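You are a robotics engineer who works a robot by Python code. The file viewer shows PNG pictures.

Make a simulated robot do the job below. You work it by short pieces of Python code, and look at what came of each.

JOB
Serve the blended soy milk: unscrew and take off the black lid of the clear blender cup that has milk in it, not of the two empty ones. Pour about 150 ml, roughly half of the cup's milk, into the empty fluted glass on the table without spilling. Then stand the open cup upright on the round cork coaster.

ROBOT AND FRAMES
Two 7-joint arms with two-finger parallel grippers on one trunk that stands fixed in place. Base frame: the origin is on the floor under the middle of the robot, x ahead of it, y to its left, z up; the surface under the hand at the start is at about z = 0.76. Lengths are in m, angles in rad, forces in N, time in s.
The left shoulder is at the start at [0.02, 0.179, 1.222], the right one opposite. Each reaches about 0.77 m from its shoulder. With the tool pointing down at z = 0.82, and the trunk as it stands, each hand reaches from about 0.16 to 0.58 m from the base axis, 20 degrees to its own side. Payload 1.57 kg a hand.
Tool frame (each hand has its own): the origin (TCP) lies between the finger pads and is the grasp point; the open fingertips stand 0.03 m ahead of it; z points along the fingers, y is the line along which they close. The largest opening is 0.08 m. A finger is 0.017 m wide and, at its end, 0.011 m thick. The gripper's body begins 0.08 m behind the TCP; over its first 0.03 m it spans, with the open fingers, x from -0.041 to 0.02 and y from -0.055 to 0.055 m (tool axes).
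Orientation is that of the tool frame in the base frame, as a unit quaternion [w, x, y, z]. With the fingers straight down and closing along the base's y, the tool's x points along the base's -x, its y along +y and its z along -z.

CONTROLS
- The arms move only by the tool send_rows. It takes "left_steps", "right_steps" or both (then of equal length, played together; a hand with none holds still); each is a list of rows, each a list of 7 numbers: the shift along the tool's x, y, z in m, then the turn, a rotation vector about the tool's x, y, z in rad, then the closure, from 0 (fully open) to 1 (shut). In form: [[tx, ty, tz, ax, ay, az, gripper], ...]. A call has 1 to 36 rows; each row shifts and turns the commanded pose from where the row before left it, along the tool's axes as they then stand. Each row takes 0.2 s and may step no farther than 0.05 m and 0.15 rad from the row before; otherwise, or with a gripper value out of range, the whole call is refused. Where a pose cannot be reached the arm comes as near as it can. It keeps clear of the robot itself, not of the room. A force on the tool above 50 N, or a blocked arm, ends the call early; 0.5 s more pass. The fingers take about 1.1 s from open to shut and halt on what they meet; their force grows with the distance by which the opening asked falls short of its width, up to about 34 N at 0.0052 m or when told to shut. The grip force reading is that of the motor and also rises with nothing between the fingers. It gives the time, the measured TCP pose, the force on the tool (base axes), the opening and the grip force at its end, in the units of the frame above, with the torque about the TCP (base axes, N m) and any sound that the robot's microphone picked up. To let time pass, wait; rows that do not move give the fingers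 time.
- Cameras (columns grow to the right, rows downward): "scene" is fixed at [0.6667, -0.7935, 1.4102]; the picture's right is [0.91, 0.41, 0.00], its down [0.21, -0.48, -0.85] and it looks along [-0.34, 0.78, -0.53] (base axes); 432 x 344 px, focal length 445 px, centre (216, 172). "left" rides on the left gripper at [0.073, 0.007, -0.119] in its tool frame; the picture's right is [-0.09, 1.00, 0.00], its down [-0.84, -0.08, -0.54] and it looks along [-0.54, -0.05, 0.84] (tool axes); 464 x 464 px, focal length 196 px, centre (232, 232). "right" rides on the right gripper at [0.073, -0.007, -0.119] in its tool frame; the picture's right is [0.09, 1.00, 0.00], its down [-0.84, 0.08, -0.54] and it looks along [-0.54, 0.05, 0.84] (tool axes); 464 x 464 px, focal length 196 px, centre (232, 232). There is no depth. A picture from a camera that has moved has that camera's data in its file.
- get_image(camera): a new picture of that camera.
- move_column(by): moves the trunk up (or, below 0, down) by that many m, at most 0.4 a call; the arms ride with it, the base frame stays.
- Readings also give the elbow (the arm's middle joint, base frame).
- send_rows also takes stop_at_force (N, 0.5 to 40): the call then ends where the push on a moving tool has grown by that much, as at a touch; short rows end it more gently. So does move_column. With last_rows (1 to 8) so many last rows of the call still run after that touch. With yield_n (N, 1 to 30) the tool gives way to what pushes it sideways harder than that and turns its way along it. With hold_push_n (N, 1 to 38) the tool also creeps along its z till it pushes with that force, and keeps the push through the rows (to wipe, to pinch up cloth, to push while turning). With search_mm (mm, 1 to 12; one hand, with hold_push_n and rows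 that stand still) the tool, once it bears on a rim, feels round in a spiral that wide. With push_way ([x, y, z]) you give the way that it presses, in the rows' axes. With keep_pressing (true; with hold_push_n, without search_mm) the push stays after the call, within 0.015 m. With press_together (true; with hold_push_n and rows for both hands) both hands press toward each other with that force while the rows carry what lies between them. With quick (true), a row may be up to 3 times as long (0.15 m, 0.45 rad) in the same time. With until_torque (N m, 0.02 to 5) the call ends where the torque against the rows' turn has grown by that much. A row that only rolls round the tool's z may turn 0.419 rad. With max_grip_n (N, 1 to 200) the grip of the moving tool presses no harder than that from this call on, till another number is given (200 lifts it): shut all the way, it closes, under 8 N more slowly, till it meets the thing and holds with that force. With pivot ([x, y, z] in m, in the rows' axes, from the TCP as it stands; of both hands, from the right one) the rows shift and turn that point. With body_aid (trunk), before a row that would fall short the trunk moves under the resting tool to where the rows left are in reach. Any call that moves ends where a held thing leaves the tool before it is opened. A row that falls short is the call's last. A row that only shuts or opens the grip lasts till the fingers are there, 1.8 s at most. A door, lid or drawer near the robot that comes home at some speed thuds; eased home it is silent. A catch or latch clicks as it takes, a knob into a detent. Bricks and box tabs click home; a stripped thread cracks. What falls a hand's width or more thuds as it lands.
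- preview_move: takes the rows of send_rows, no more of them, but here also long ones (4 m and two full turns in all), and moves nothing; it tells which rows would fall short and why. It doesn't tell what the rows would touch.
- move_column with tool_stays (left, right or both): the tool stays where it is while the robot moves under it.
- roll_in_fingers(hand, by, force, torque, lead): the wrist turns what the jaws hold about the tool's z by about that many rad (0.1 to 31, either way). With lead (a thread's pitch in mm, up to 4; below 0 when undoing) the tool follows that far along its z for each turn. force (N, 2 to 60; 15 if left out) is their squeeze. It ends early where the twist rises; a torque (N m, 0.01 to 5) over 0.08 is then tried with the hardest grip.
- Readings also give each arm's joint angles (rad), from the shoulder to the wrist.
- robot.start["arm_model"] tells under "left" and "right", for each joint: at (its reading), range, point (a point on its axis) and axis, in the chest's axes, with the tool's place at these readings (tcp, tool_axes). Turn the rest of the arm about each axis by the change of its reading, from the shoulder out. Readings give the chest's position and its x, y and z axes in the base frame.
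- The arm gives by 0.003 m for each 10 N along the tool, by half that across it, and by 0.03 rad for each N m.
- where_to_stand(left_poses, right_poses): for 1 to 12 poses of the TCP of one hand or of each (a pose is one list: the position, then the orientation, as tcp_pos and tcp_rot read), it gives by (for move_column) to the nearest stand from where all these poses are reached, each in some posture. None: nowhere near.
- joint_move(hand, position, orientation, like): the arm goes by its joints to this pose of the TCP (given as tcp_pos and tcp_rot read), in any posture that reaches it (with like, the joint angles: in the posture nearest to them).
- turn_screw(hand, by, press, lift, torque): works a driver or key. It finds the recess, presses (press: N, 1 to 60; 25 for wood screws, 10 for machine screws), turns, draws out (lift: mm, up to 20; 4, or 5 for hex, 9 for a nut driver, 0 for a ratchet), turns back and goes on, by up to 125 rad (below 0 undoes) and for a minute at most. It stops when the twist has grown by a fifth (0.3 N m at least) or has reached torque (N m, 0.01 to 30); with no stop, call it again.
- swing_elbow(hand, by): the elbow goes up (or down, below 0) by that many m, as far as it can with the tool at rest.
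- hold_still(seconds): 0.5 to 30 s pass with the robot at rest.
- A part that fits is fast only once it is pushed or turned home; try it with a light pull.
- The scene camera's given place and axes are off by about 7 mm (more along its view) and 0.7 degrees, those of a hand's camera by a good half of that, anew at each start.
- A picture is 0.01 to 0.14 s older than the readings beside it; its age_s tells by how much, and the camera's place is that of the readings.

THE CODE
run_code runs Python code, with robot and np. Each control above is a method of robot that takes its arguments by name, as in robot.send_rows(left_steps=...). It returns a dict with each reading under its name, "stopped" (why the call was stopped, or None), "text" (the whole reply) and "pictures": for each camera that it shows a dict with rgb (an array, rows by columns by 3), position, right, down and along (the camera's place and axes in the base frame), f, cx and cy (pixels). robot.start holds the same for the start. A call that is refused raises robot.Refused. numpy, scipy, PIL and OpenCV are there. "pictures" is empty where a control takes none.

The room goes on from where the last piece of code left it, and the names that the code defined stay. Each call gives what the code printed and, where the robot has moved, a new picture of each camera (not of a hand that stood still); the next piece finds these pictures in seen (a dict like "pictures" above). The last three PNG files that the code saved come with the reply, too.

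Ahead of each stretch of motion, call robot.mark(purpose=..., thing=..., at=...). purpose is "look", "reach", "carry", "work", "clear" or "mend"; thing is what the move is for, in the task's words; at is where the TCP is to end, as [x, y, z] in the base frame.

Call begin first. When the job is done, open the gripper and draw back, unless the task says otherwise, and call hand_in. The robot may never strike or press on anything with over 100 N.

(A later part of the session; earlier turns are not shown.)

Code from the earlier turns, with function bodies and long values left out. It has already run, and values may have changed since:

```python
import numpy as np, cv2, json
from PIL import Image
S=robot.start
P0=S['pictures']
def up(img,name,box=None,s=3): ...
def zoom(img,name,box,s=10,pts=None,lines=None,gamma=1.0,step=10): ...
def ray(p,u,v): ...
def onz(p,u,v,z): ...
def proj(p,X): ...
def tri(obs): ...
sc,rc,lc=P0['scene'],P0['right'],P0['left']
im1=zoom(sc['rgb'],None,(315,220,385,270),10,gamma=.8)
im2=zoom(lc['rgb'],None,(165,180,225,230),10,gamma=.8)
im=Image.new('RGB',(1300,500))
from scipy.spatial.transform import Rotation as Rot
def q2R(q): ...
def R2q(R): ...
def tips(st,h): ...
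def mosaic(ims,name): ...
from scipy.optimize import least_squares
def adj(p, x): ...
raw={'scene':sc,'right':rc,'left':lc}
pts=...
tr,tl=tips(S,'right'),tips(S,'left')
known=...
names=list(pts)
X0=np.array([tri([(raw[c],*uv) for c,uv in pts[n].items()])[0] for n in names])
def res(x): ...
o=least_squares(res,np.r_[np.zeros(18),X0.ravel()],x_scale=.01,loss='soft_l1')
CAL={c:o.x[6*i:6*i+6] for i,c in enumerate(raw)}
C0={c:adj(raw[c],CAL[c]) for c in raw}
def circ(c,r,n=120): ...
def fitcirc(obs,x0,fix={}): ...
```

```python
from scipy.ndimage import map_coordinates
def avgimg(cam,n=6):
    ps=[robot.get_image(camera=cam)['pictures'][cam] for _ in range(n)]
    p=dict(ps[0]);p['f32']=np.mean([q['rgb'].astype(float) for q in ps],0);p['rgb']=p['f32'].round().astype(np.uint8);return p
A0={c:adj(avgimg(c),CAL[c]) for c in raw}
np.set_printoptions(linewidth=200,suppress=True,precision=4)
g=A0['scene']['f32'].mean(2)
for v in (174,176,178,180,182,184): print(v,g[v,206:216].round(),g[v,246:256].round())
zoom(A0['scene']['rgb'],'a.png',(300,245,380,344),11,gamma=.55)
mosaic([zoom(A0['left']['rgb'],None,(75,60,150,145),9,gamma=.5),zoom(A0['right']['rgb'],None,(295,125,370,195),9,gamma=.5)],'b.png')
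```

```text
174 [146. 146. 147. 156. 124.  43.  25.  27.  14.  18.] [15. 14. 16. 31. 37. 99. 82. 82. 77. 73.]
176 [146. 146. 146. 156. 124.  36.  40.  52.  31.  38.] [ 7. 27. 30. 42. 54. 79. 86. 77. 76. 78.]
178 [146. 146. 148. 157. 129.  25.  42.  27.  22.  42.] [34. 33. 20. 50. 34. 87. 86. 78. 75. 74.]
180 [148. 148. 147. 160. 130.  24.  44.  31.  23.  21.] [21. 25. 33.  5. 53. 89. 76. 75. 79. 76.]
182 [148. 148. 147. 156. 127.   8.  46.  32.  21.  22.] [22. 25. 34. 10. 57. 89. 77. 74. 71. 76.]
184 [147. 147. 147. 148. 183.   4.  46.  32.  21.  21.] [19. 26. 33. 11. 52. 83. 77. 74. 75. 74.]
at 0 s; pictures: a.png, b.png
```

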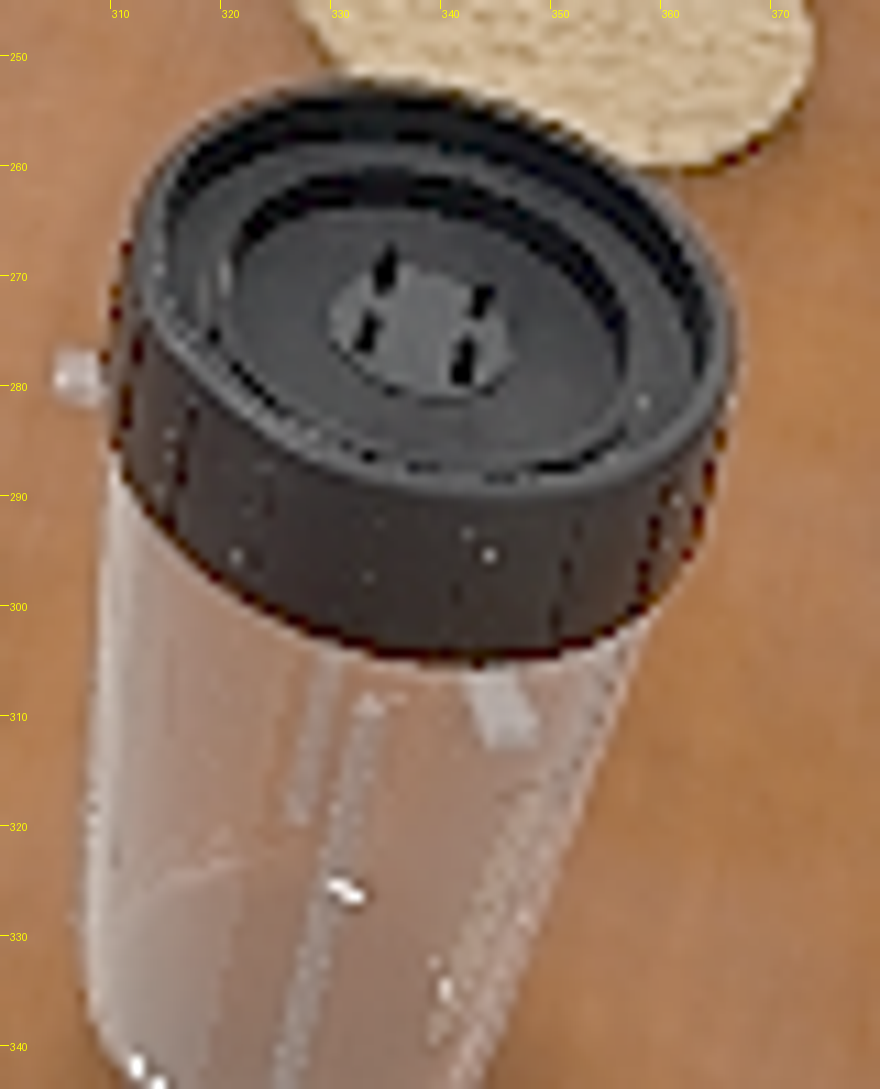

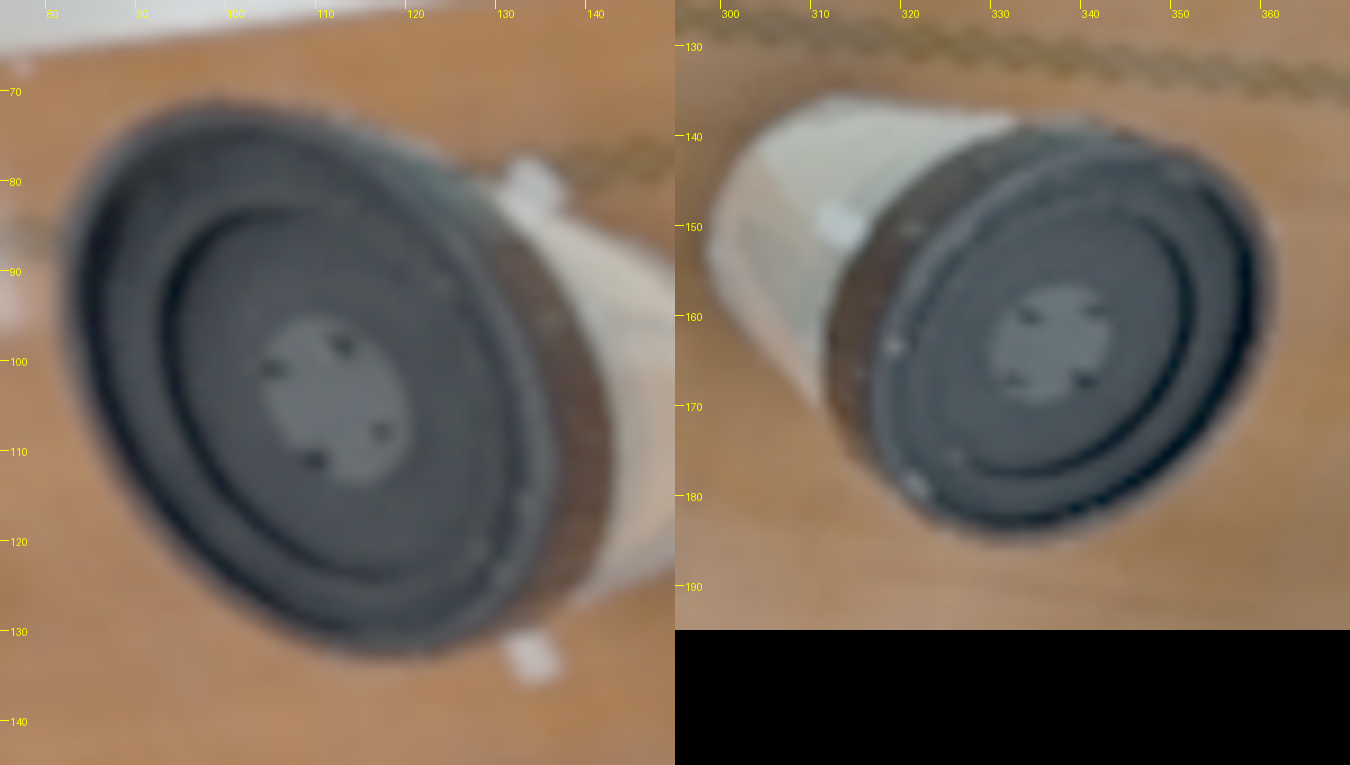

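```python
AM=S['arm_model']
def fk(h,q,chest=(0,0,1.222),full=False):
    m=AM[h];R=np.eye(3);t=np.zeros(3);P=[]
    for i in range(7):
        a=np.array(m['axis'][i]);a=a/np.linalg.norm(a);p=np.array(m['point'][i]);P.append(R@p+t+chest)
        Ri=Rot.from_rotvec(a*(q[i]-m['at'][i])).as_matrix()
        t=R@(p-Ri@p)+t;R=R@Ri
    pos=R@np.array(m['tcp'])+t+chest;Rt=R@np.array(m['tool_axes']).T
    return (pos,Rt,np.array(P)) if full else (pos,Rt)
def ik(h,pos,R,q0,chest=(0,0,1.222),w=0.003):
    rg=np.array(AM[h]['range']);mid=rg.mean(1);q0=np.clip(q0,rg[:,0]+1e-3,rg[:,1]-1e-3)
    def f(q):
        p,Rt=fk(h,q,chest);return np.r_[(p-pos)*5,Rot.from_matrix(Rt@R.T).as_rotvec(),w*(q-q0),w*((q-mid)/(rg[:,1]-mid))**3]
    s=least_squares(f,q0,bounds=(rg[:,0],rg[:,1]));return s.x,np.linalg.norm(s.fun[:6])
def side(az,pitch,up=True):
    a,p=np.radians([az,pitch]);z=np.array([np.cos(a)*np.cos(p),np.sin(a)*np.cos(p),-np.sin(p)]);x=np.array([np.cos(a)*np.sin(p),np.sin(a)*np.sin(p),np.cos(p)])
    if not up:x=-x
    return np.array([x,np.cross(z,x),z]).T
def down(azx):
    a=np.radians(azx);x=np.array([np.cos(a),np.sin(a),0]);z=np.array([0,0,-1.]);return np.array([x,np.cross(z,x),z]).T
def Rax(ax,deg): 
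    ax=np.array(ax,float);return Rot.from_rotvec(ax/np.linalg.norm(ax)*np.radians(deg)).as_matrix()
def hdir(az): return np.array([np.cos(np.radians(az)),np.sin(np.radians(az)),0])
CUP=np.array([.3905,-.0528]);GL=np.array([.3705,-.3205]);CO=np.array([.650,.008]);TZ=.756
rng=np.random.default_rng(0)
for dz in (-.05,-.12,-.18):
  ch=(0,0,1.222+dz);print('dz',dz)
  for upc,pit in((True,12),(False,30)):
    for seed in ([.3,.5,-.8,1.6,1.,-.5,-2.],[.3,.5,-.8,1.6,-1.,.5,0]):
      Rg=side(-50,pit,upc)
      q,e=ik('left',np.r_[CUP,.82],Rg,np.array(seed),ch);print(' up',upc,'grasp',q.round(2),round(e,3),fk('left',q,ch,True)[2][3].round(2))
      Rp=Rax(hdir(-40),75)@side(-40,pit,upc)
      q2,e=ik('left',np.array([.41,-.27,.92]),Rp,q,ch);print('      pour',q2.round(2),round(e,3),fk('left',q2,ch,True)[2][3].round(2))
      q3,e=ik('left',np.r_[CO,.826],side(-20,pit,upc),q,ch);print('      coast',q3.round(2),round(e,3),fk('left',q3,ch,True)[2][3].round(2))
  q,e=ik('right',np.r_[CUP+[.02,0],.92],down(180),np.array(AM['right']['at']),ch);print(' right',q.round(2),round(e,3),fk('right',q,ch,True)[2][3].round(2))
print('blender top',tri([(C0['scene'],383.5,165),(C0['left'],248,236)]), onz(C0['scene'],375,222,TZ))
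for n,uv in dict(bowl=(176,191),edge1=(200,100),edge2=(400,122)).items(): print(n,onz(C0['right'],*uv,TZ if 'edge' in n else .81))
```

```text
dz -0.05
 up True grasp [ 0.21  0.54 -0.97  1.78 -0.09 -0.11 -2.56] 0.0 [0.09 0.31 0.92]
      pour [ 0.63 -0.19 -1.49  1.36 -0.88 -1.   -2.95] 0.0 [0.19 0.1  0.95]
      coast [ 0.74  0.1  -0.92  0.76 -1.36 -0.18 -1.08] 0.0 [0.23 0.19 0.97]
 up True grasp [ 0.52  0.65 -1.38  1.78 -1.09 -0.31 -1.33] 0.0 [0.15 0.33 0.96]
      pour [ 0.81 -0.19 -1.68  1.36 -0.73 -1.13 -2.81] 0.0 [0.22 0.1  0.98]
      coast [ 0.84  0.16 -1.22  0.76 -1.22 -0.3  -0.94] 0.0 [0.24 0.2  0.98]
 up False grasp [-0.08  0.03 -0.35  1.93  0.56 -0.94 -0.63] 0.0 [0.02 0.18 0.88]
      pour [ 0.69 -0.4  -1.57  1.15 -0.75 -1.36  0.22] 0.008 [0.18 0.04 0.97]
      coast [ 0.66 -0.12 -0.23  0.89  0.21 -0.52 -0.18] 0.0 [0.22 0.14 0.96]
 up False grasp [ 0.43  0.59 -1.11  1.93  0.26 -0.58  0.44] 0.0 [0.14 0.32 0.94]
      pour [ 0.69 -0.4  -1.57  1.15 -0.75 -1.36  0.22] 0.008 [0.18 0.04 0.97]
      coast [ 0.84  0.14 -0.96  0.89  0.26 -0.44  0.56] 0.0 [0.25 0.2  0.99]
 right [ 1.47  0.5  -1.58  1.7  -1.67  1.53 -1.94] 0.0 [ 0.29 -0.29  1.14]
dz -0.12
 up True grasp [ 0.33  0.64 -1.02  2.02 -0.02 -0.33 -2.5 ] 0.0 [0.11 0.33 0.87]
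      pour [ 0.9  -0.18 -1.59  1.55 -0.58 -1.22 -3.  ] 0.0 [0.24 0.1  0.93]
      coast [ 0.72  0.19 -0.81  1.12 -0.26 -0.31 -2.24] 0.0 [0.22 0.21 0.9 ]
 up True grasp [ 0.81  0.74 -1.6   2.02 -0.71 -0.5  -1.5 ] 0.0 [0.19 0.35 0.94]
      pour [ 1.16 -0.21 -1.82  1.55 -0.38 -1.35 -2.74] 0.0 [0.27 0.09 0.98]
      coast [ 1.    0.33 -1.42  1.12 -0.54 -0.45 -1.39] 0.0 [0.26 0.25 0.95]
 up False grasp [ 0.    0.03 -0.37  2.12  0.49 -1.16 -0.45] 0.0 [0.05 0.18 0.81]
      pour [ 0.86 -0.4  -1.56  1.33 -0.57 -1.51  0.11] 0.001 [0.22 0.04 0.93]
      coast [ 0.68 -0.07 -0.31  1.14  0.18 -0.77 -0.04] 0.0 [0.22 0.15 0.89]
 up False grasp [ 0.5   0.61 -1.04  2.12  0.38 -0.8   0.42] 0.0 [0.15 0.33 0.89]
      pour [ 0.87 -0.4  -1.57  1.33 -0.55 -1.52  0.12] 0.001 [0.22 0.04 0.94]
      coast [ 0.89  0.22 -0.92  1.14  0.33 -0.67  0.52] 0.0 [0.25 0.22 0.93]
 right [ 1.63  0.5  -1.55  1.71 -1.52  1.61 -1.93] 0.0 [ 0.29 -0.29  1.12]
dz -0.18
 up True grasp [ 0.45  0.69 -1.03  2.19  0.09 -0.51 -2.48] 0.0 [0.14 0.34 0.83]
      pour [ 1.15 -0.19 -1.63  1.66 -0.34 -1.36 -2.96] 0.0 [0.28 0.1  0.93]
      coast [ 0.83  0.29 -0.93  1.3  -0.08 -0.49 -2.24] 0.0 [0.24 0.24 0.86]
 up True grasp [ 0.05  0.31 -0.51  2.19 -2.52  0.72 -0.26] 0.0 [0.06 0.25 0.76]
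      pour [ 0.08 -0.4  -0.66  1.71 -2.86  0.35 -1.84] 0.376 [0.06 0.05 0.78]
      coast [ 0.56 -0.24 -0.03  1.3  -2.86  0.57 -0.46] 0.0 [0.19 0.11 0.82]
 up False grasp [ 0.13  0.04 -0.4   2.25  0.47 -1.35 -0.29] 0.0 [0.08 0.18 0.76]
      pour [ 1.1  -0.4  -1.57  1.45 -0.34 -1.64  0.11] 0.015 [0.25 0.04 0.92]
      coast [ 0.75 -0.03 -0.36  1.27  0.2  -0.94  0.04] 0.0 [0.24 0.16 0.85]
 up False grasp [ 0.6   0.6  -0.98  2.25  0.49 -0.98  0.45] 0.0 [0.18 0.32 0.84]
      pour [ 1.1  -0.4  -1.57  1.45 -0.34 -1.64  0.11] 0.015 [0.25 0.04 0.93]
      coast [ 0.96  0.26 -0.9   1.27  0.4  -0.82  0.51] 0.0 [0.27 0.23 0.89]
 right [ 1.76  0.48 -1.53  1.66 -1.39  1.68 -1.95] 0.0 [ 0.29 -0.29  1.09]
blender top (array([0.6799, 0.1539, 0.8912]), [[-0.2, 0.1], [0.1, 0.2]]) [0.6911 0.1203 0.756 ]
bowl [ 0.5161 -0.3937  0.81  ]
edge1 [ 0.3106 -0.3393  0.756 ]
edge2 [0.3099 0.1444 0.756 ]
at 0 s; pictures: none, as the robot has not moved
```

```python
PIT=12
for dz in (-.06,-.10,-.14):
  ch=(0,0,1.222+dz);print('dz',dz)
  for seed in ([.3,.5,-.8,1.6,0.,.3,2.],[.8,.9,-1.3,1.8,1.,.5,1.]):
      Rg=side(38,PIT)
      q0,e=ik('right',np.r_[CUP,.82]-.09*Rg[:,2],Rg,np.array(seed),ch);print('   pre  ',q0.round(2),round(e,3),fk('right',q0,ch,True)[2][3].round(2))
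      q,e=ik('right',np.r_[CUP,.82],Rg,q0,ch);print('   grasp',q.round(2),round(e,3),fk('right',q,ch,True)[2][3].round(2))
      for az in(15,0,-15):
        Rp=Rax(hdir(az),75)@side(az,PIT)
        q2,e=ik('right',np.r_[GL,.925]+.1*hdir(az+90),Rp,q,ch);print('   pour ',az,q2.round(2),round(e,3),fk('right',q2,ch,True)[2][3].round(2))
      q3,e=ik('right',np.r_[CO,.826],side(20,PIT),q,ch);print('   coast',q3.round(2),round(e,3),fk('right',q3,ch,True)[2][3].round(2))
  q,e=ik('left',np.r_[CUP+[.02,0],.92],down(180),np.array(AM['left']['at']),ch);print(' left',q.round(2),round(e,3),fk('left',q,ch,True)[2][3].round(2))
def P(p,R): return list(map(float,p))+R2q(R)
r=robot.where_to_stand(right_poses=[P(np.r_[CUP,.82],side(38,PIT)),P(np.r_[GL,.925]+.1*hdir(90),Rax(hdir(0),75)@side(0,PIT)),P(np.r_[CO,.826],side(20,PIT))],left_poses=[P(np.r_[CUP,.92],down(180)),P([.42,.13,.79],down(270))])
print(r['text'])
```

```text
dz -0.06
   pre   [-0.24  1.04 -0.73  2.15  1.63  0.29  2.11] 0.0 [ 0.   -0.42  1.  ]
   grasp [ 0.18  0.84 -1.01  1.94  2.03  0.3   1.77] 0.0 [ 0.07 -0.38  0.96]
   pour  15 [-0.74  0.75  0.2   2.23  2.59 -0.17  2.53] 0.0 [-0.1  -0.38  0.99]
   pour  0 [-0.6   0.63  0.02  2.3   2.51  0.21  2.48] 0.0 [-0.09 -0.35  0.95]
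   pour  -15 [-0.43  0.49 -0.14  2.29  2.37  0.53  2.44] 0.0 [-0.06 -0.31  0.92]
   coast [ 0.75  0.09 -0.94  0.79  2.    0.21  1.84] 0.0 [ 0.23 -0.18  0.96]
   pre   [ 0.32  1.18 -1.41  2.15  1.71  0.59  2.18] 0.0 [ 0.07 -0.44  1.03]
   grasp [ 0.45  0.91 -1.38  1.94  1.95  0.49  1.99] 0.0 [ 0.11 -0.39  0.98]
   pour  15 [-0.73  0.74  0.2   2.23  2.53 -0.17  2.59] 0.0 [-0.1  -0.38  0.99]
   pour  0 [-0.6   0.67  0.01  2.3   2.4   0.23  2.6 ] 0.0 [-0.09 -0.36  0.96]
   pour  -15 [-0.33  0.8  -0.38  2.29  2.21  0.8   2.8 ] 0.0 [-0.02 -0.38  0.95]
   coast [ 0.84  0.13 -1.2   0.79  2.07  0.3   2.03] 0.0 [ 0.24 -0.19  0.98]
 left [ 1.42  0.16 -1.48  1.46  1.42 -1.62  1.29] 0.0 [0.31 0.2  1.12]
dz -0.1
   pre   [ 0.04  1.22 -1.02  2.29  1.89  0.46  1.98] 0.0 [ 0.04 -0.44  1.  ]
   grasp [ 0.38  0.95 -1.21  2.08  2.24  0.44  1.69] 0.0 [ 0.1  -0.4   0.95]
   pour  15 [-0.82  0.86  0.3   2.35  2.7  -0.06  2.54] 0.0 [-0.1  -0.4   0.98]
   pour  0 [-0.61  0.76  0.06  2.43  2.63  0.35  2.46] 0.0 [-0.08 -0.38  0.93]
   pour  -15 [-0.37  0.67 -0.2   2.42  2.47  0.74  2.45] 0.0 [-0.04 -0.35  0.9 ]
   coast [ 0.88  0.23 -1.22  1.01  2.5   0.38  1.65] 0.0 [ 0.25 -0.22  0.95]
   pre   [ 0.38  1.26 -1.41  2.29  1.87  0.58  2.05] 0.0 [ 0.07 -0.45  1.02]
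   grasp [ 0.56  0.98 -1.43  2.08  2.17  0.53  1.84] 0.0 [ 0.12 -0.41  0.97]
   pour  15 [-0.81  0.85  0.3   2.35  2.65 -0.06  2.59] 0.0 [-0.1  -0.4   0.98]
   pour  0 [-0.62  0.8   0.04  2.43  2.57  0.37  2.54] 0.0 [-0.07 -0.39  0.94]
   pour  -15 [-0.01  1.13 -0.74  2.42  2.32  1.12  2.95] 0.0 [ 0.04 -0.43  0.98]
   coast [ 0.94  0.24 -1.35  1.01  2.49  0.42  1.78] 0.0 [ 0.26 -0.22  0.96]
 left [ 1.51  0.16 -1.46  1.47  1.5  -1.66  1.3 ] 0.0 [0.31 0.2  1.11]
dz -0.14
   pre   [-0.57  0.63 -0.05  2.43  0.94 -0.39  2.69] 0.0 [-0.08 -0.35  0.87]
   grasp [-0.25  0.28 -0.17  2.21  0.82 -0.63  2.58] 0.0 [-0.02 -0.26  0.8 ]
   pour  15 [-0.93  0.97  0.45  2.45  2.38  0.04  3.  ] 0.0 [-0.09 -0.43  0.97]
   pour  0 [-0.65  1.04  0.08  2.51  2.49  0.53  2.8 ] 0.023 [-0.05 -0.43  0.95]
   pour  -15 [-0.29  0.78 -0.21  2.51  2.59  0.88  2.43] 0.017 [-0.01 -0.38  0.87]
   coast [ 0.55 -0.25 -0.05  1.16  0.33 -0.42  2.62] 0.0 [ 0.19 -0.11  0.86]
   pre   [ 0.48  1.35 -1.43  2.43  2.04  0.58  1.94] 0.0 [ 0.07 -0.46  1.  ]
   grasp [ 0.69  1.04 -1.49  2.21  2.36  0.58  1.72] 0.0 [ 0.13 -0.42  0.95]
   pour  15 [-0.92  0.96  0.45  2.45  2.8   0.03  2.57] 0.0 [-0.09 -0.42  0.97]
   pour  0 [-0.62  0.91  0.12  2.51  2.68  0.45  2.55] 0.023 [-0.06 -0.41  0.92]
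   pour  -15 [ 0.36  1.27 -1.04  2.51  2.44  1.25  3.  ] 0.016 [ 0.07 -0.45  0.98]
   coast [ 1.05  0.31 -1.44  1.16  2.72  0.5   1.67] 0.0 [ 0.27 -0.24  0.94]
 left [ 1.6   0.15 -1.45  1.45  1.58 -1.7   1.3 ] 0.0 [0.31 0.2  1.09]
by: -0.1
at 0 s; pictures: scene
```

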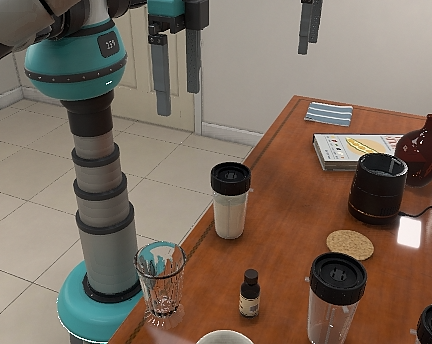

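```python
from scipy.spatial.transform import Slerp
from scipy.spatial import cKDTree
def rows_from(p,R,poses,grip):
    rows=[]
    for i,(p2,R2) in enumerate(poses):
        g=grip[i] if hasattr(grip,'__len__') else grip
        rows.append([float(v) for v in np.r_[R.T@(p2-p),Rot.from_matrix(R.T@R2).as_rotvec(),g]]);p,R=p2,R2
    return rows
def pose(st,h): return np.array(st[h+'_tcp_pos'],float),q2R(st[h+'_tcp_rot'])
def ease(n,a=.25):
    t=(np.arange(n)+.5)/n;v=np.minimum(1,np.minimum(t,1-t)/a);return np.cumsum(v)/v.sum()
def box(x,y,z,n=4): return np.array([[a,b,c] for a in np.linspace(*x,n) for b in np.linspace(*y,n) for c in np.linspace(*z,n)])
HAND=np.vstack([box((-.0085,.0085),(.04,.055),(-.08,.03)),box((-.0085,.0085),(-.055,-.04),(-.08,.03)),box((-.041,.02),(-.055,.055),(-.11,-.08),6),box((-.045,.045),(-.05,.05),(-.23,-.11),6),box((.04,.098),(-.03,.03),(-.15,-.105))])
OBS={'cup':(CUP,.048,.917),'glass':(GL,.044,.895),'bottle':([.509,-.254],.02,.855),'cup2':([.648,-.252],.048,.918),'blender':([.68,.154],.062,.895),'bowl':([.516,-.394],.06,.82)}
def clear(p,R,pts=HAND,skip=()):
    W=p+pts@R.T;out={}
    for n,(c,r,zt) in OBS.items():
        if n in skip: continue
        dr=np.linalg.norm(W[:,:2]-c,axis=1)-r;dz=W[:,2]-zt
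        out[n]=np.where((dr>0)&(dz>0),np.hypot(dr,dz),np.maximum(dr,dz)).min()
    out['table']=W[:,2].min()-TZ
    return out
def hh(a,b): return cKDTree(a[0]+HAND@a[1].T).query(b[0]+HAND@b[1].T)[0].min()
DZ=-.08;ch=(0,0,1.222+DZ)
Rg=side(38,PIT);pre=np.r_[CUP,.82]-.095*Rg[:,2]
qr0=np.array(AM['right']['at']);qr1,e=ik('right',pre,Rg,np.array([.1,1.1,-1,2.2,-1.3,-.4,-1.1]),ch);print(qr1,e)
AZL=-50
ql0=np.array(AM['left']['at']);pl1=np.r_[CUP,1.0]-.033*hdir(AZL);ql1,e=ik('left',pl1,down(AZL),np.array([1.5,.2,-1.45,1.47,1.5,-1.7,-2.7]),ch);print(ql1,e)
N=34;s=ease(N,.15)
for u in s[::3]:
    a=fk('right',qr0+u*(qr1-qr0),ch);b=fk('left',ql0+u*(ql1-ql0),ch)
    print(round(u,2),a[0].round(3),a[1][:,2].round(2),{k:round(v,3) for k,v in clear(*a).items() if v<.1},b[0].round(3),round(hh(a,b),3))
```

```text
[ 0.0125  1.1965 -1.033   2.2323 -1.3808 -0.4682 -1.0605] 5.671614034389143e-06
[ 1.6881  0.2822 -1.4814  1.7055  1.6994 -1.6759 -2.5792] 6.2760957461051926e-06
0.0 [ 0.386 -0.255  1.1  ] [ 0.    0.01 -1.  ] {} [0.481 0.137 1.089] 0.285
0.05 [ 0.396 -0.235  1.07 ] [ 0.01  0.09 -1.  ] {} [0.479 0.127 1.086] 0.259
0.15 [ 0.407 -0.197  1.015] [ 0.03  0.27 -0.96] {'cup': np.float64(0.092), 'glass': np.float64(0.087)} [0.474 0.108 1.078] 0.202
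0.26 [ 0.409 -0.159  0.968] [ 0.06  0.44 -0.9 ] {'cup': np.float64(0.044), 'glass': np.float64(0.088)} [0.467 0.088 1.071] 0.166
0.36 [ 0.405 -0.125  0.929] [ 0.1   0.59 -0.8 ] {'cup': np.float64(0.01), 'glass': np.float64(0.081)} [0.458 0.068 1.062] 0.152
0.47 [ 0.395 -0.098  0.9  ] [ 0.16  0.71 -0.68] {'cup': np.float64(-0.011), 'glass': np.float64(0.061), 'table': np.float64(0.086)} [0.448 0.05  1.053] 0.143
0.57 [ 0.383 -0.079  0.879] [ 0.25  0.79 -0.56] {'cup': np.float64(-0.021), 'glass': np.float64(0.044), 'table': np.float64(0.068)} [0.436 0.032 1.043] 0.122
0.67 [ 0.37  -0.07   0.865] [ 0.36  0.82 -0.44] {'cup': np.float64(-0.026), 'glass': np.float64(0.044), 'table': np.float64(0.059)} [0.422 0.015 1.033] 0.111
0.78 [ 0.355 -0.072  0.854] [ 0.49  0.81 -0.33] {'cup': np.float64(-0.036), 'glass': np.float64(0.035), 'table': np.float64(0.059)} [0.407 0.    1.023] 0.112
0.88 [ 0.339 -0.084  0.847] [ 0.62  0.74 -0.26] {'cup': np.float64(-0.019), 'glass': np.float64(0.073), 'table': np.float64(0.06)} [ 0.39  -0.014  1.012] 0.108
0.97 [ 0.323 -0.102  0.841] [ 0.74  0.64 -0.22] {'cup': np.float64(0.013), 'glass': np.float64(0.094), 'table': np.float64(0.059)} [ 0.375 -0.024  1.003] 0.118
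1.0 [ 0.317 -0.11   0.84 ] [ 0.77  0.6  -0.21] {'cup': np.float64(0.026), 'glass': np.float64(0.1), 'table': np.float64(0.06)} [ 0.369 -0.028  1.   ] 0.12
at 0 s; pictures: none, as the robot has not moved
```

```python
def bez(Pc,u):
    Pc=[np.array(p,float) for p in Pc]
    while len(Pc)>1: Pc=[a+(b-a)*u for a,b in zip(Pc,Pc[1:])]
    return Pc[0]
def slerp(Ra,Rb,u): return Ra@Rot.from_rotvec(u*Rot.from_matrix(Ra.T@Rb).as_rotvec()).as_matrix()
def approach(pr,Rr,pl,Rl):
    N=33;s=ease(N,.12);sr=ease(N,.2)
    pr_=[(bez([pr,[.35,-.21,1.0],[.295,-.135,.86],pre],u),slerp(Rr,Rg,u)) for u in sr]
    a0=np.degrees(np.arctan2(Rl[1,0],Rl[0,0]))%360
    pl_=[(bez([pl,[.44,.06,1.08],pl1+[0,0,.04],pl1],u),down(a0+(AZL-a0)*w)) for u,w in zip(sr,s)]
    return pr_,pl_
pr,Rr=pose(S,'right');pl,Rl=pose(S,'left')
pR,pL=approach(pr+[0,0,DZ],Rr,pl+[0,0,DZ],Rl)
q=qr0.copy()
for i,(a,b) in enumerate(zip(pR,pL)):
    q,e=ik('right',*a,q,ch)
    if i%3==2: print(a[0].round(3),q.round(2),round(e,3),{k:round(float(v),3) for k,v in clear(*a).items() if v<.07},round(hh(a,b),3))
rr=np.array(rows_from(pr+[0,0,DZ],Rr,pR,0));rl=np.array(rows_from(pl+[0,0,DZ],Rl,pL,0))
print(np.linalg.norm(rr[:,3:6],axis=1).max(),np.linalg.norm(rl[:,3:6],axis=1).max())
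```

```text
[ 0.382 -0.253  1.094] [ 2.07  1.02 -1.68  1.73 -1.22  1.82 -2.34] 0.0 {} 0.284
[ 0.373 -0.241  1.069] [ 2.04  1.09 -1.72  1.77 -1.14  1.7  -2.2 ] 0.0 {} 0.253
[ 0.36  -0.223  1.032] [ 1.88  1.21 -1.66  1.87 -1.09  1.53 -2.01] 0.0 {} 0.216
[ 0.347 -0.204  0.994] [ 1.66  1.33 -1.57  1.98 -1.07  1.31 -1.85] 0.0 {} 0.196
[ 0.335 -0.185  0.958] [ 1.42  1.44 -1.51  2.09 -1.05  1.02 -1.75] 0.0 {'cup': 0.06} 0.187
[ 0.325 -0.166  0.923] [ 1.16  1.51 -1.49  2.17 -0.99  0.69 -1.71] 0.0 {'cup': 0.036, 'glass': 0.063} 0.151
[ 0.317 -0.148  0.893] [ 0.89  1.52 -1.46  2.23 -0.78  0.34 -1.85] 0.0 {'cup': 0.028, 'glass': 0.043} 0.129
[ 0.313 -0.132  0.868] [-0.02  1.41 -0.73  2.25 -0.21  0.12 -2.38] 0.0 {'cup': 0.026, 'glass': 0.043} 0.127
[ 0.313 -0.119  0.85 ] [-0.41  1.12 -0.39  2.24 -0.49  0.03 -2.13] 0.0 {'cup': 0.025, 'table': 0.068} 0.13
[ 0.316 -0.112  0.842] [-0.48  0.93 -0.36  2.23 -0.7  -0.03 -1.94] 0.0 {'cup': 0.025, 'table': 0.061} 0.122
[ 0.317 -0.11   0.84 ] [-0.49  0.88 -0.36  2.23 -0.84 -0.06 -1.79] 0.0 {'cup': 0.026, 'table': 0.06} 0.12
0.09941501130809417 0.13829894630021225
at 0 s; pictures: none, as the robot has not moved
```

```python
def show(r,keys=None):
    print('stopped:',r['stopped'],'t',r.get('clock'))
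    for h in('left','right'):
        if h+'_tcp_pos' in r:
            R=q2R(r[h+'_tcp_rot'])
            print(h,np.round(r[h+'_tcp_pos'],4),'x',R[:,0].round(3),'z',R[:,2].round(3),'F',r[h+'_wrist_force'],'T',r[h+'_wrist_torque'],'w',r[h+'_width'],'g',r[h+'_finger_force'],'\n   q',r[h+'_joint angles'],'elbow',r[h+'_elbow'])
    print('chest',r.get('chest position'))
robot.mark(purpose='reach',thing='blender cup with milk',at=[float(v) for v in np.r_[CUP,.82]])
st=robot.move_column(by=DZ);show(st)
pr,Rr=pose(st,'right');pl,Rl=pose(st,'left')
pR,pL=approach(pr,Rr,pl,Rl)
rowsR=rows_from(pr,Rr,pR,0);rowsL=rows_from(pl,Rl,pL,0)
print(robot.preview_move(left_steps=rowsL,right_steps=rowsR)['text'])
```

```text
stopped: None t 1.5
left [0.4806 0.1376 1.0897] x [-1.  0.  0.] z [ 0.  0. -1.] F [0.1, 0.7, 0.8] T [0.01, -0.01, 0.02] w 0.0799 g 0.1 
   q [1.698, 0.475, -1.201, 1.239, 1.541, -2.012, 0.78] elbow [0.2886, 0.2916, 1.1852]
right [ 0.3844 -0.2551  1.1022] x [-1.     0.002  0.   ] z [ 0.  0. -1.] F [0.1, -0.5, -0.3] T [0.02, -0.01, 0.02] w 0.0801 g 0.2 
   q [1.815, 0.986, -1.307, 1.71, -1.354, 2.009, -2.351] elbow [0.1956, -0.409, 1.1918]
chest [-0.0004, 0.0011, 1.1402]
every row is in reach
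at 2 s; pictures: scene, right, left
```

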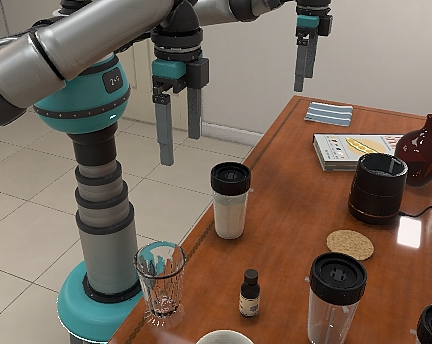

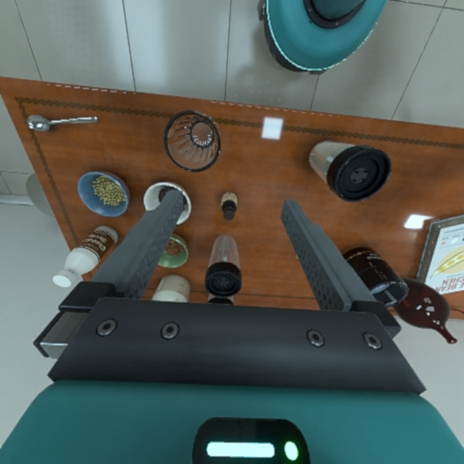

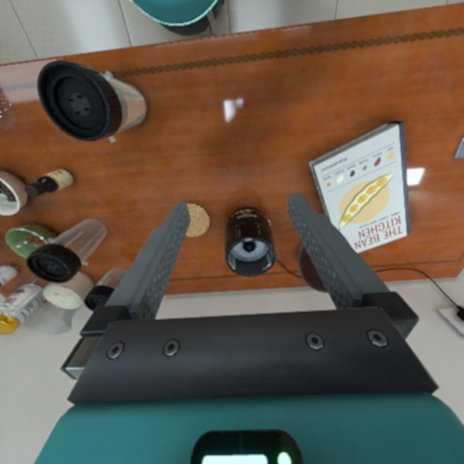

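```python
def cams(pics): return {c:adj(p,CAL[c]) for c,p in pics.items()}
C1=cams(seen)
lidtop=circ([*CUP,.9167],.0414);lidbot=circ([*CUP,.8856],.0414);base=circ([*CUP,.763],.0324);rim=circ([.3705,-.3201,.894],.0438)
def ov(p,*cs): return [(proj(p,c),col) for c,col in zip(cs,[(255,0,0),(0,255,0),(0,255,255),(255,255,0),(255,0,255)]*3)]
mosaic([zoom(C1['left']['rgb'],None,(30,50,160,150),6,gamma=.6,lines=ov(C1['left'],lidtop,lidbot,base)),zoom(C1['right']['rgb'],None,(300,125,400,215),6,gamma=.6,lines=ov(C1['right'],lidtop,lidbot,base))],'a.png')
mosaic([zoom(C1['right']['rgb'],None,(155,100,235,180),7,lines=ov(C1['right'],rim)),zoom(C1['scene']['rgb'],None,(125,0,235,175),5,gamma=.6,lines=[(proj(C1['scene'],pr+HAND@Rr.T),(255,0,0))])],'b.png')
```

```text
at 2 s; pictures: a.png, b.png
```

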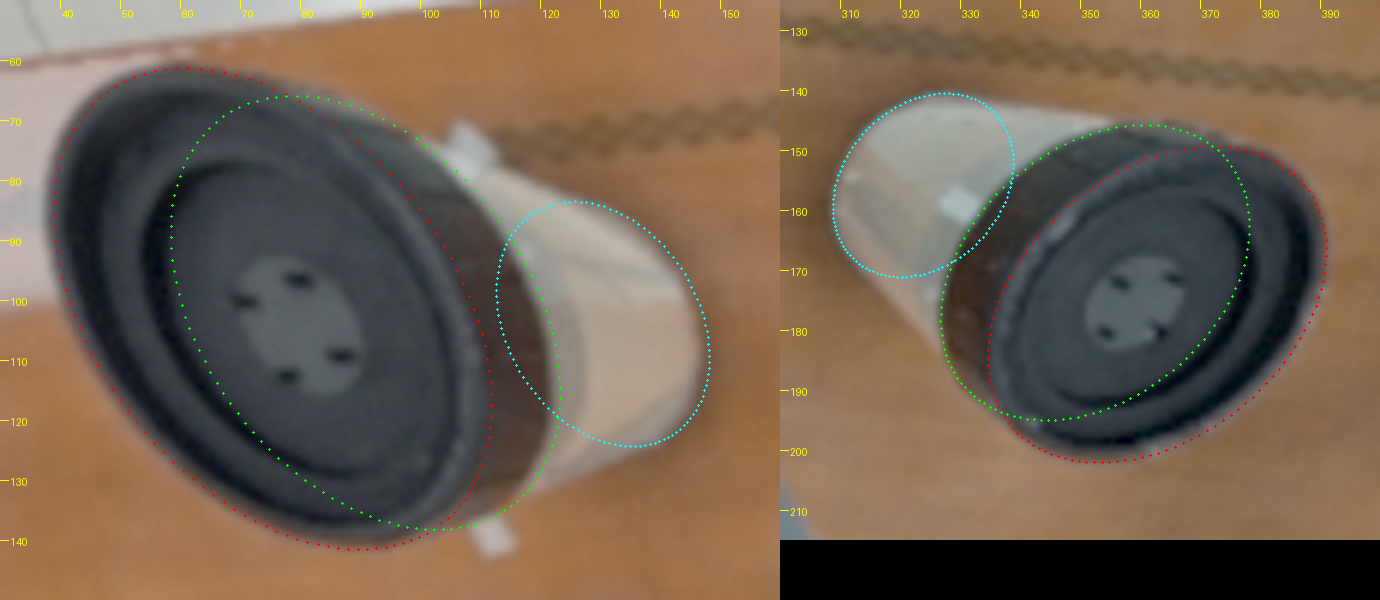

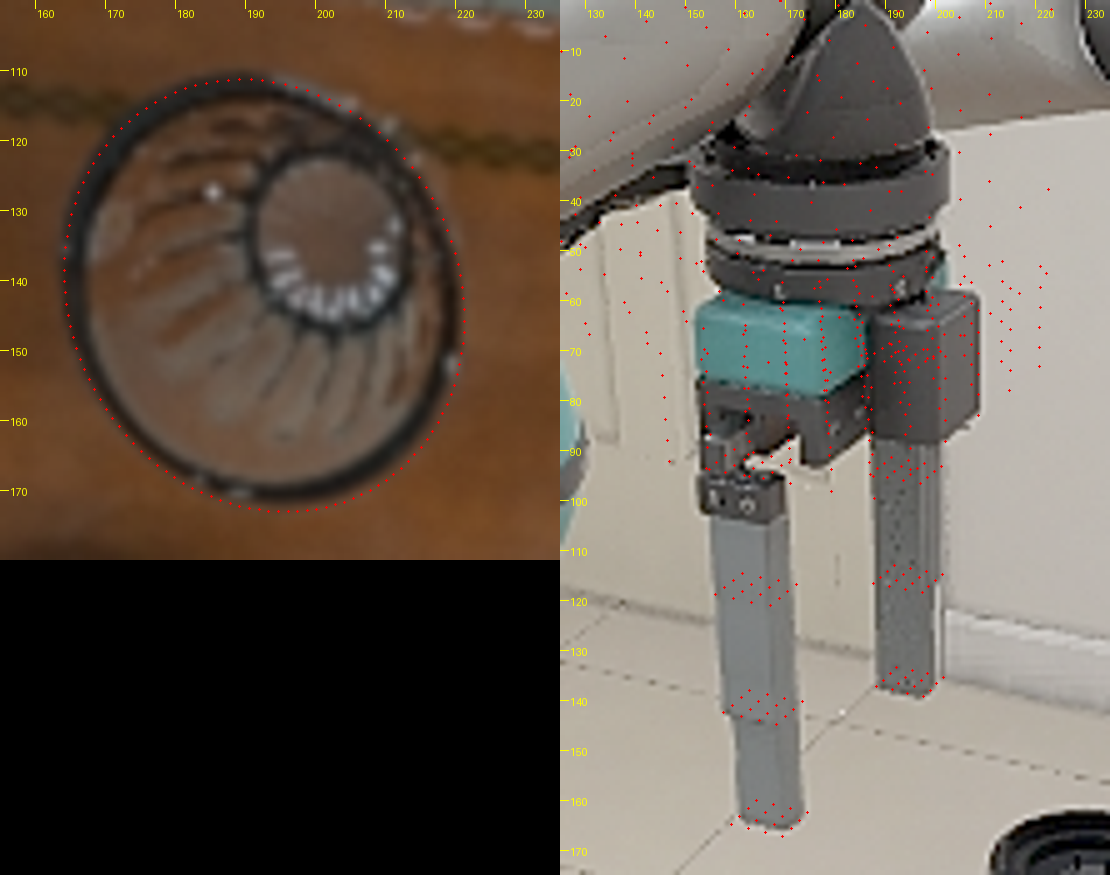

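```python
CMD={}
def go(left=None,right=None,gl=0,gr=0,preview=False,**kw):
    a={}
    if left is not None: a['left_steps']=rows_from(*CMD['left'],left,gl)
    if right is not None: a['right_steps']=rows_from(*CMD['right'],right,gr)
    if preview: return robot.preview_move(**a)['text']
    r=robot.send_rows(**a,**kw)
    for h,L in(('left',left),('right',right)):
        if L is None: continue
        CMD[h]=pose(r,h) if r['stopped'] else L[-1]
        p,R=pose(r,h);print(h,'err mm',((p-L[-1][0])*1e3).round(1),'deg',np.degrees(Rot.from_matrix(R@L[-1][1].T).as_rotvec()).round(2))
    return r
CMD['left']=(pl,Rl);CMD['right']=(pr,Rr)
st=go(left=pL,right=pR);show(st);print(st['text'][:300])
```

```text
left err mm [1.5 0.9 0.5] deg [0.2  0.16 0.1 ]
right err mm [ 1.7  0.8 -1.9] deg [-0.19  0.14  0.22]
stopped: None t 8.6
left [ 0.3708 -0.0266  1.0005] x [ 0.644 -0.765 -0.004] z [-0.003  0.003 -1.   ] F [-0.2, -0.2, -0.1] T [-0.02, 0.03, 0.01] w 0.0799 g 0.0 
   q [1.606, 0.269, -1.389, 1.7, 1.632, -1.756, -2.573] elbow [0.3047, 0.2301, 1.1598]
right [ 0.319  -0.1092  0.8379] x [0.166 0.132 0.977] z [ 0.768  0.604 -0.212] F [-0.6, -0.6, 0.3] T [0.0, 0.0, 0.02] w 0.0801 g 0.1 
   q [-0.51, 0.833, -0.314, 2.22, 0.372, -0.038, -3.023] elbow [-0.055, -0.3893, 0.9532]
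chest [-0.0011, -0.0001, 1.1445]
clock: 8.6
left_tcp_pos: [0.3708, -0.0266, 1.0005]
left_tcp_rot: [-0.001, 0.907, -0.422, -0.002]
left_wrist_force: [-0.2, -0.2, -0.1]
left_wrist_torque: [-0.02, 0.03, 0.01]
left_width: 0.0799
left_finger_force: 0.0
left_joint angles: [1.606, 0.269, -1.389, 1.7, 1.632, -1.756, -2.573]
left_elbow: [0.
at 9 s; pictures: scene, right, left
```

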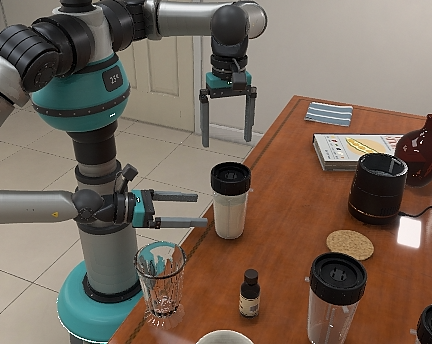

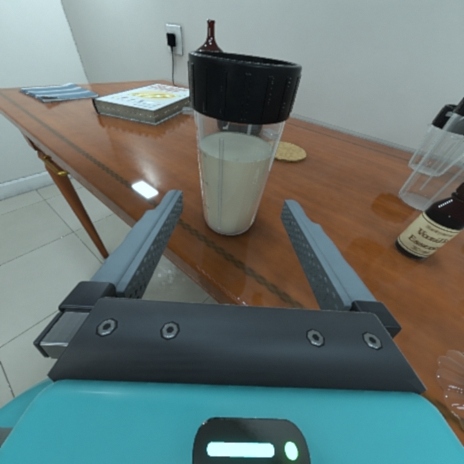

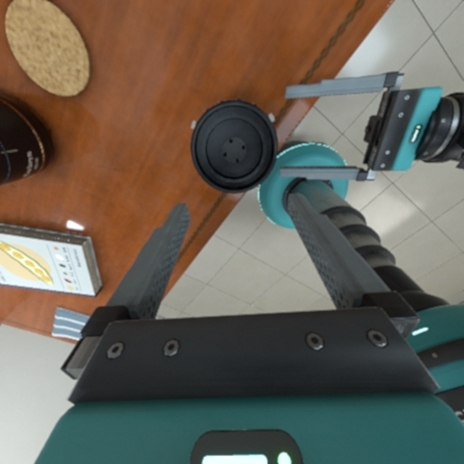

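```python
C2={c:adj(avgimg(c,4),CAL[c]) for c in raw}
zoom(C2['left']['rgb'],'a.png',(180,90,290,200),10,gamma=.55,lines=ov(C2['left'],lidtop))
zoom(C2['right']['rgb'],'b.png',(170,40,320,245),6,gamma=.7,lines=ov(C2['right'],lidtop,lidbot,base))
zoom(C2['scene']['rgb'],'c.png',(60,0,290,260),4,gamma=.8)
```

```text
at 9 s; pictures: a.png, b.png, c.png
```

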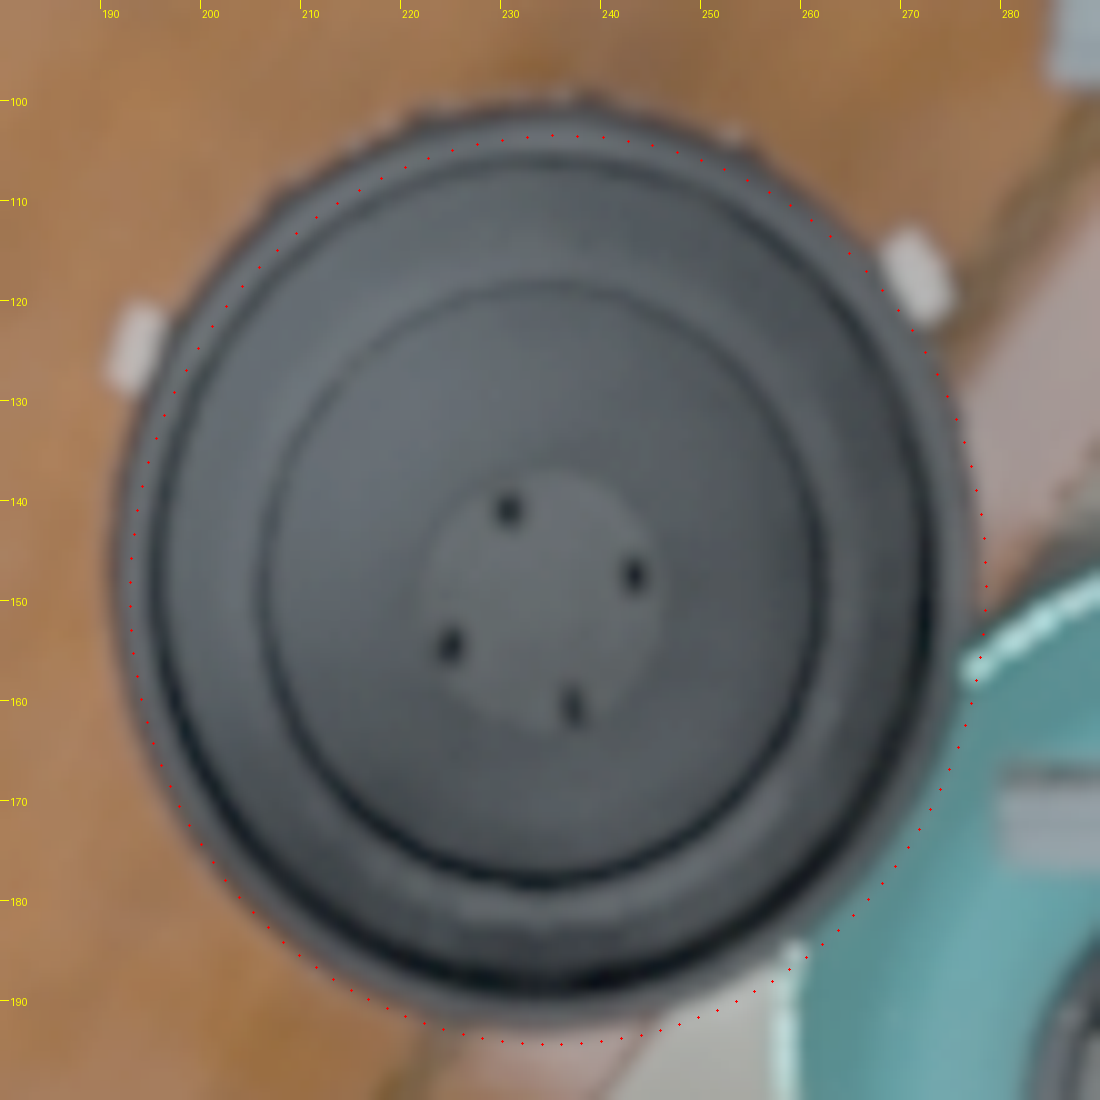

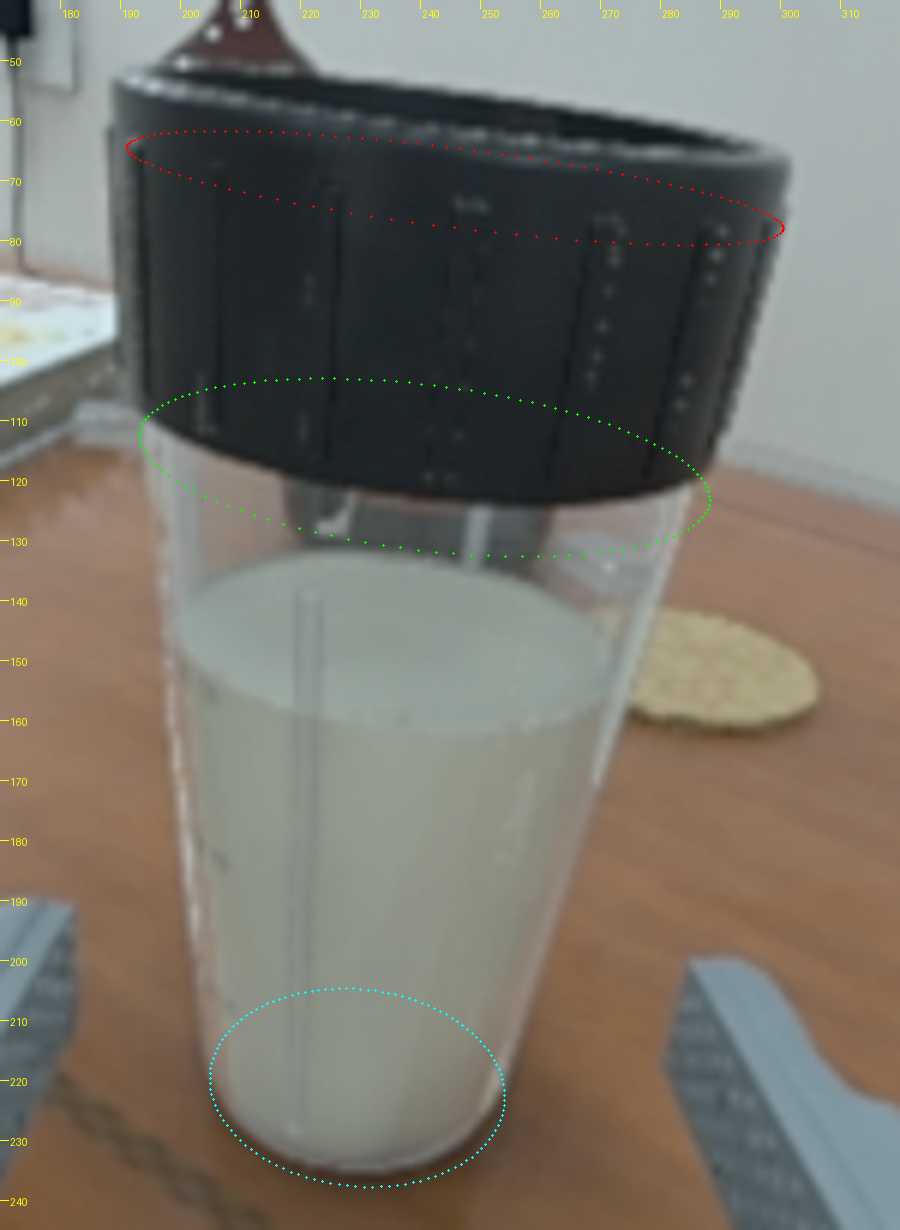

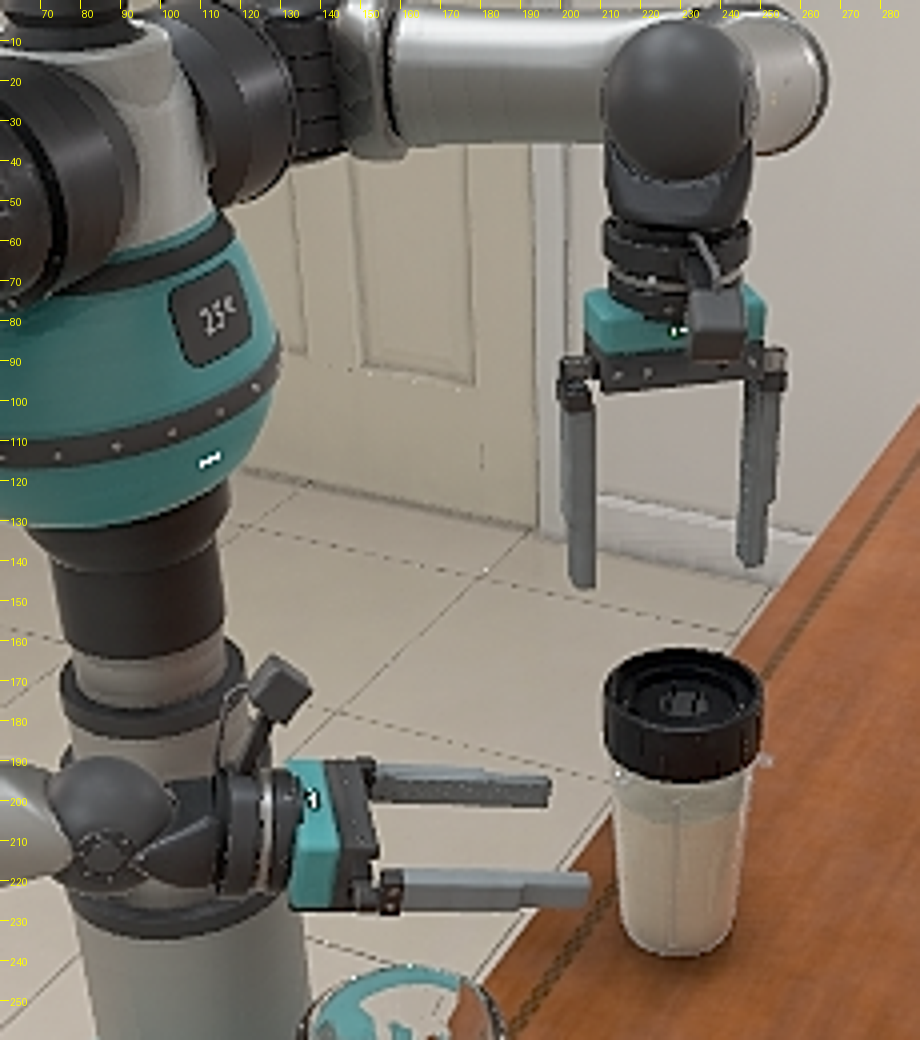

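```python
st2=st
tr2,tl2=tips(st2,'right'),tips(st2,'left')
mosaic([zoom(C2['scene']['rgb'],None,(180,185,220,235),14,gamma=.8,lines=[(proj(C2['scene'],tr2),(255,0,0))]),zoom(C2['scene']['rgb'],None,(195,125,260,155),12,gamma=.8,lines=[(proj(C2['scene'],tl2),(255,0,0))])],'a.png')
zoom(C2['left']['rgb'],'b.png',(270,65,350,190),8,gamma=.8,lines=[(proj(C2['left'],tr2),(255,0,0))])
X={n:tri([(C0[c],*uv) for c,uv in pts[n].items()])[0] for n in names}
co=circ([.6502,.0082,.7618],.0508)
mosaic([zoom(C2['right']['rgb'],None,(10,70,200,135),4,lines=[(proj(C2['right'],np.array([X[n] for n in('o','k','r','t1','t2')])),(255,0,0))]),zoom(C2['left']['rgb'],None,(0,0,110,340),3,lines=[(proj(C2['left'],np.array([X[n] for n in('o','k','r','t1','t2')])),(255,0,0))]+ov(C2['left'],co))],'c.png')
```

```text
at 9 s; pictures: a.png, b.png, c.png
```

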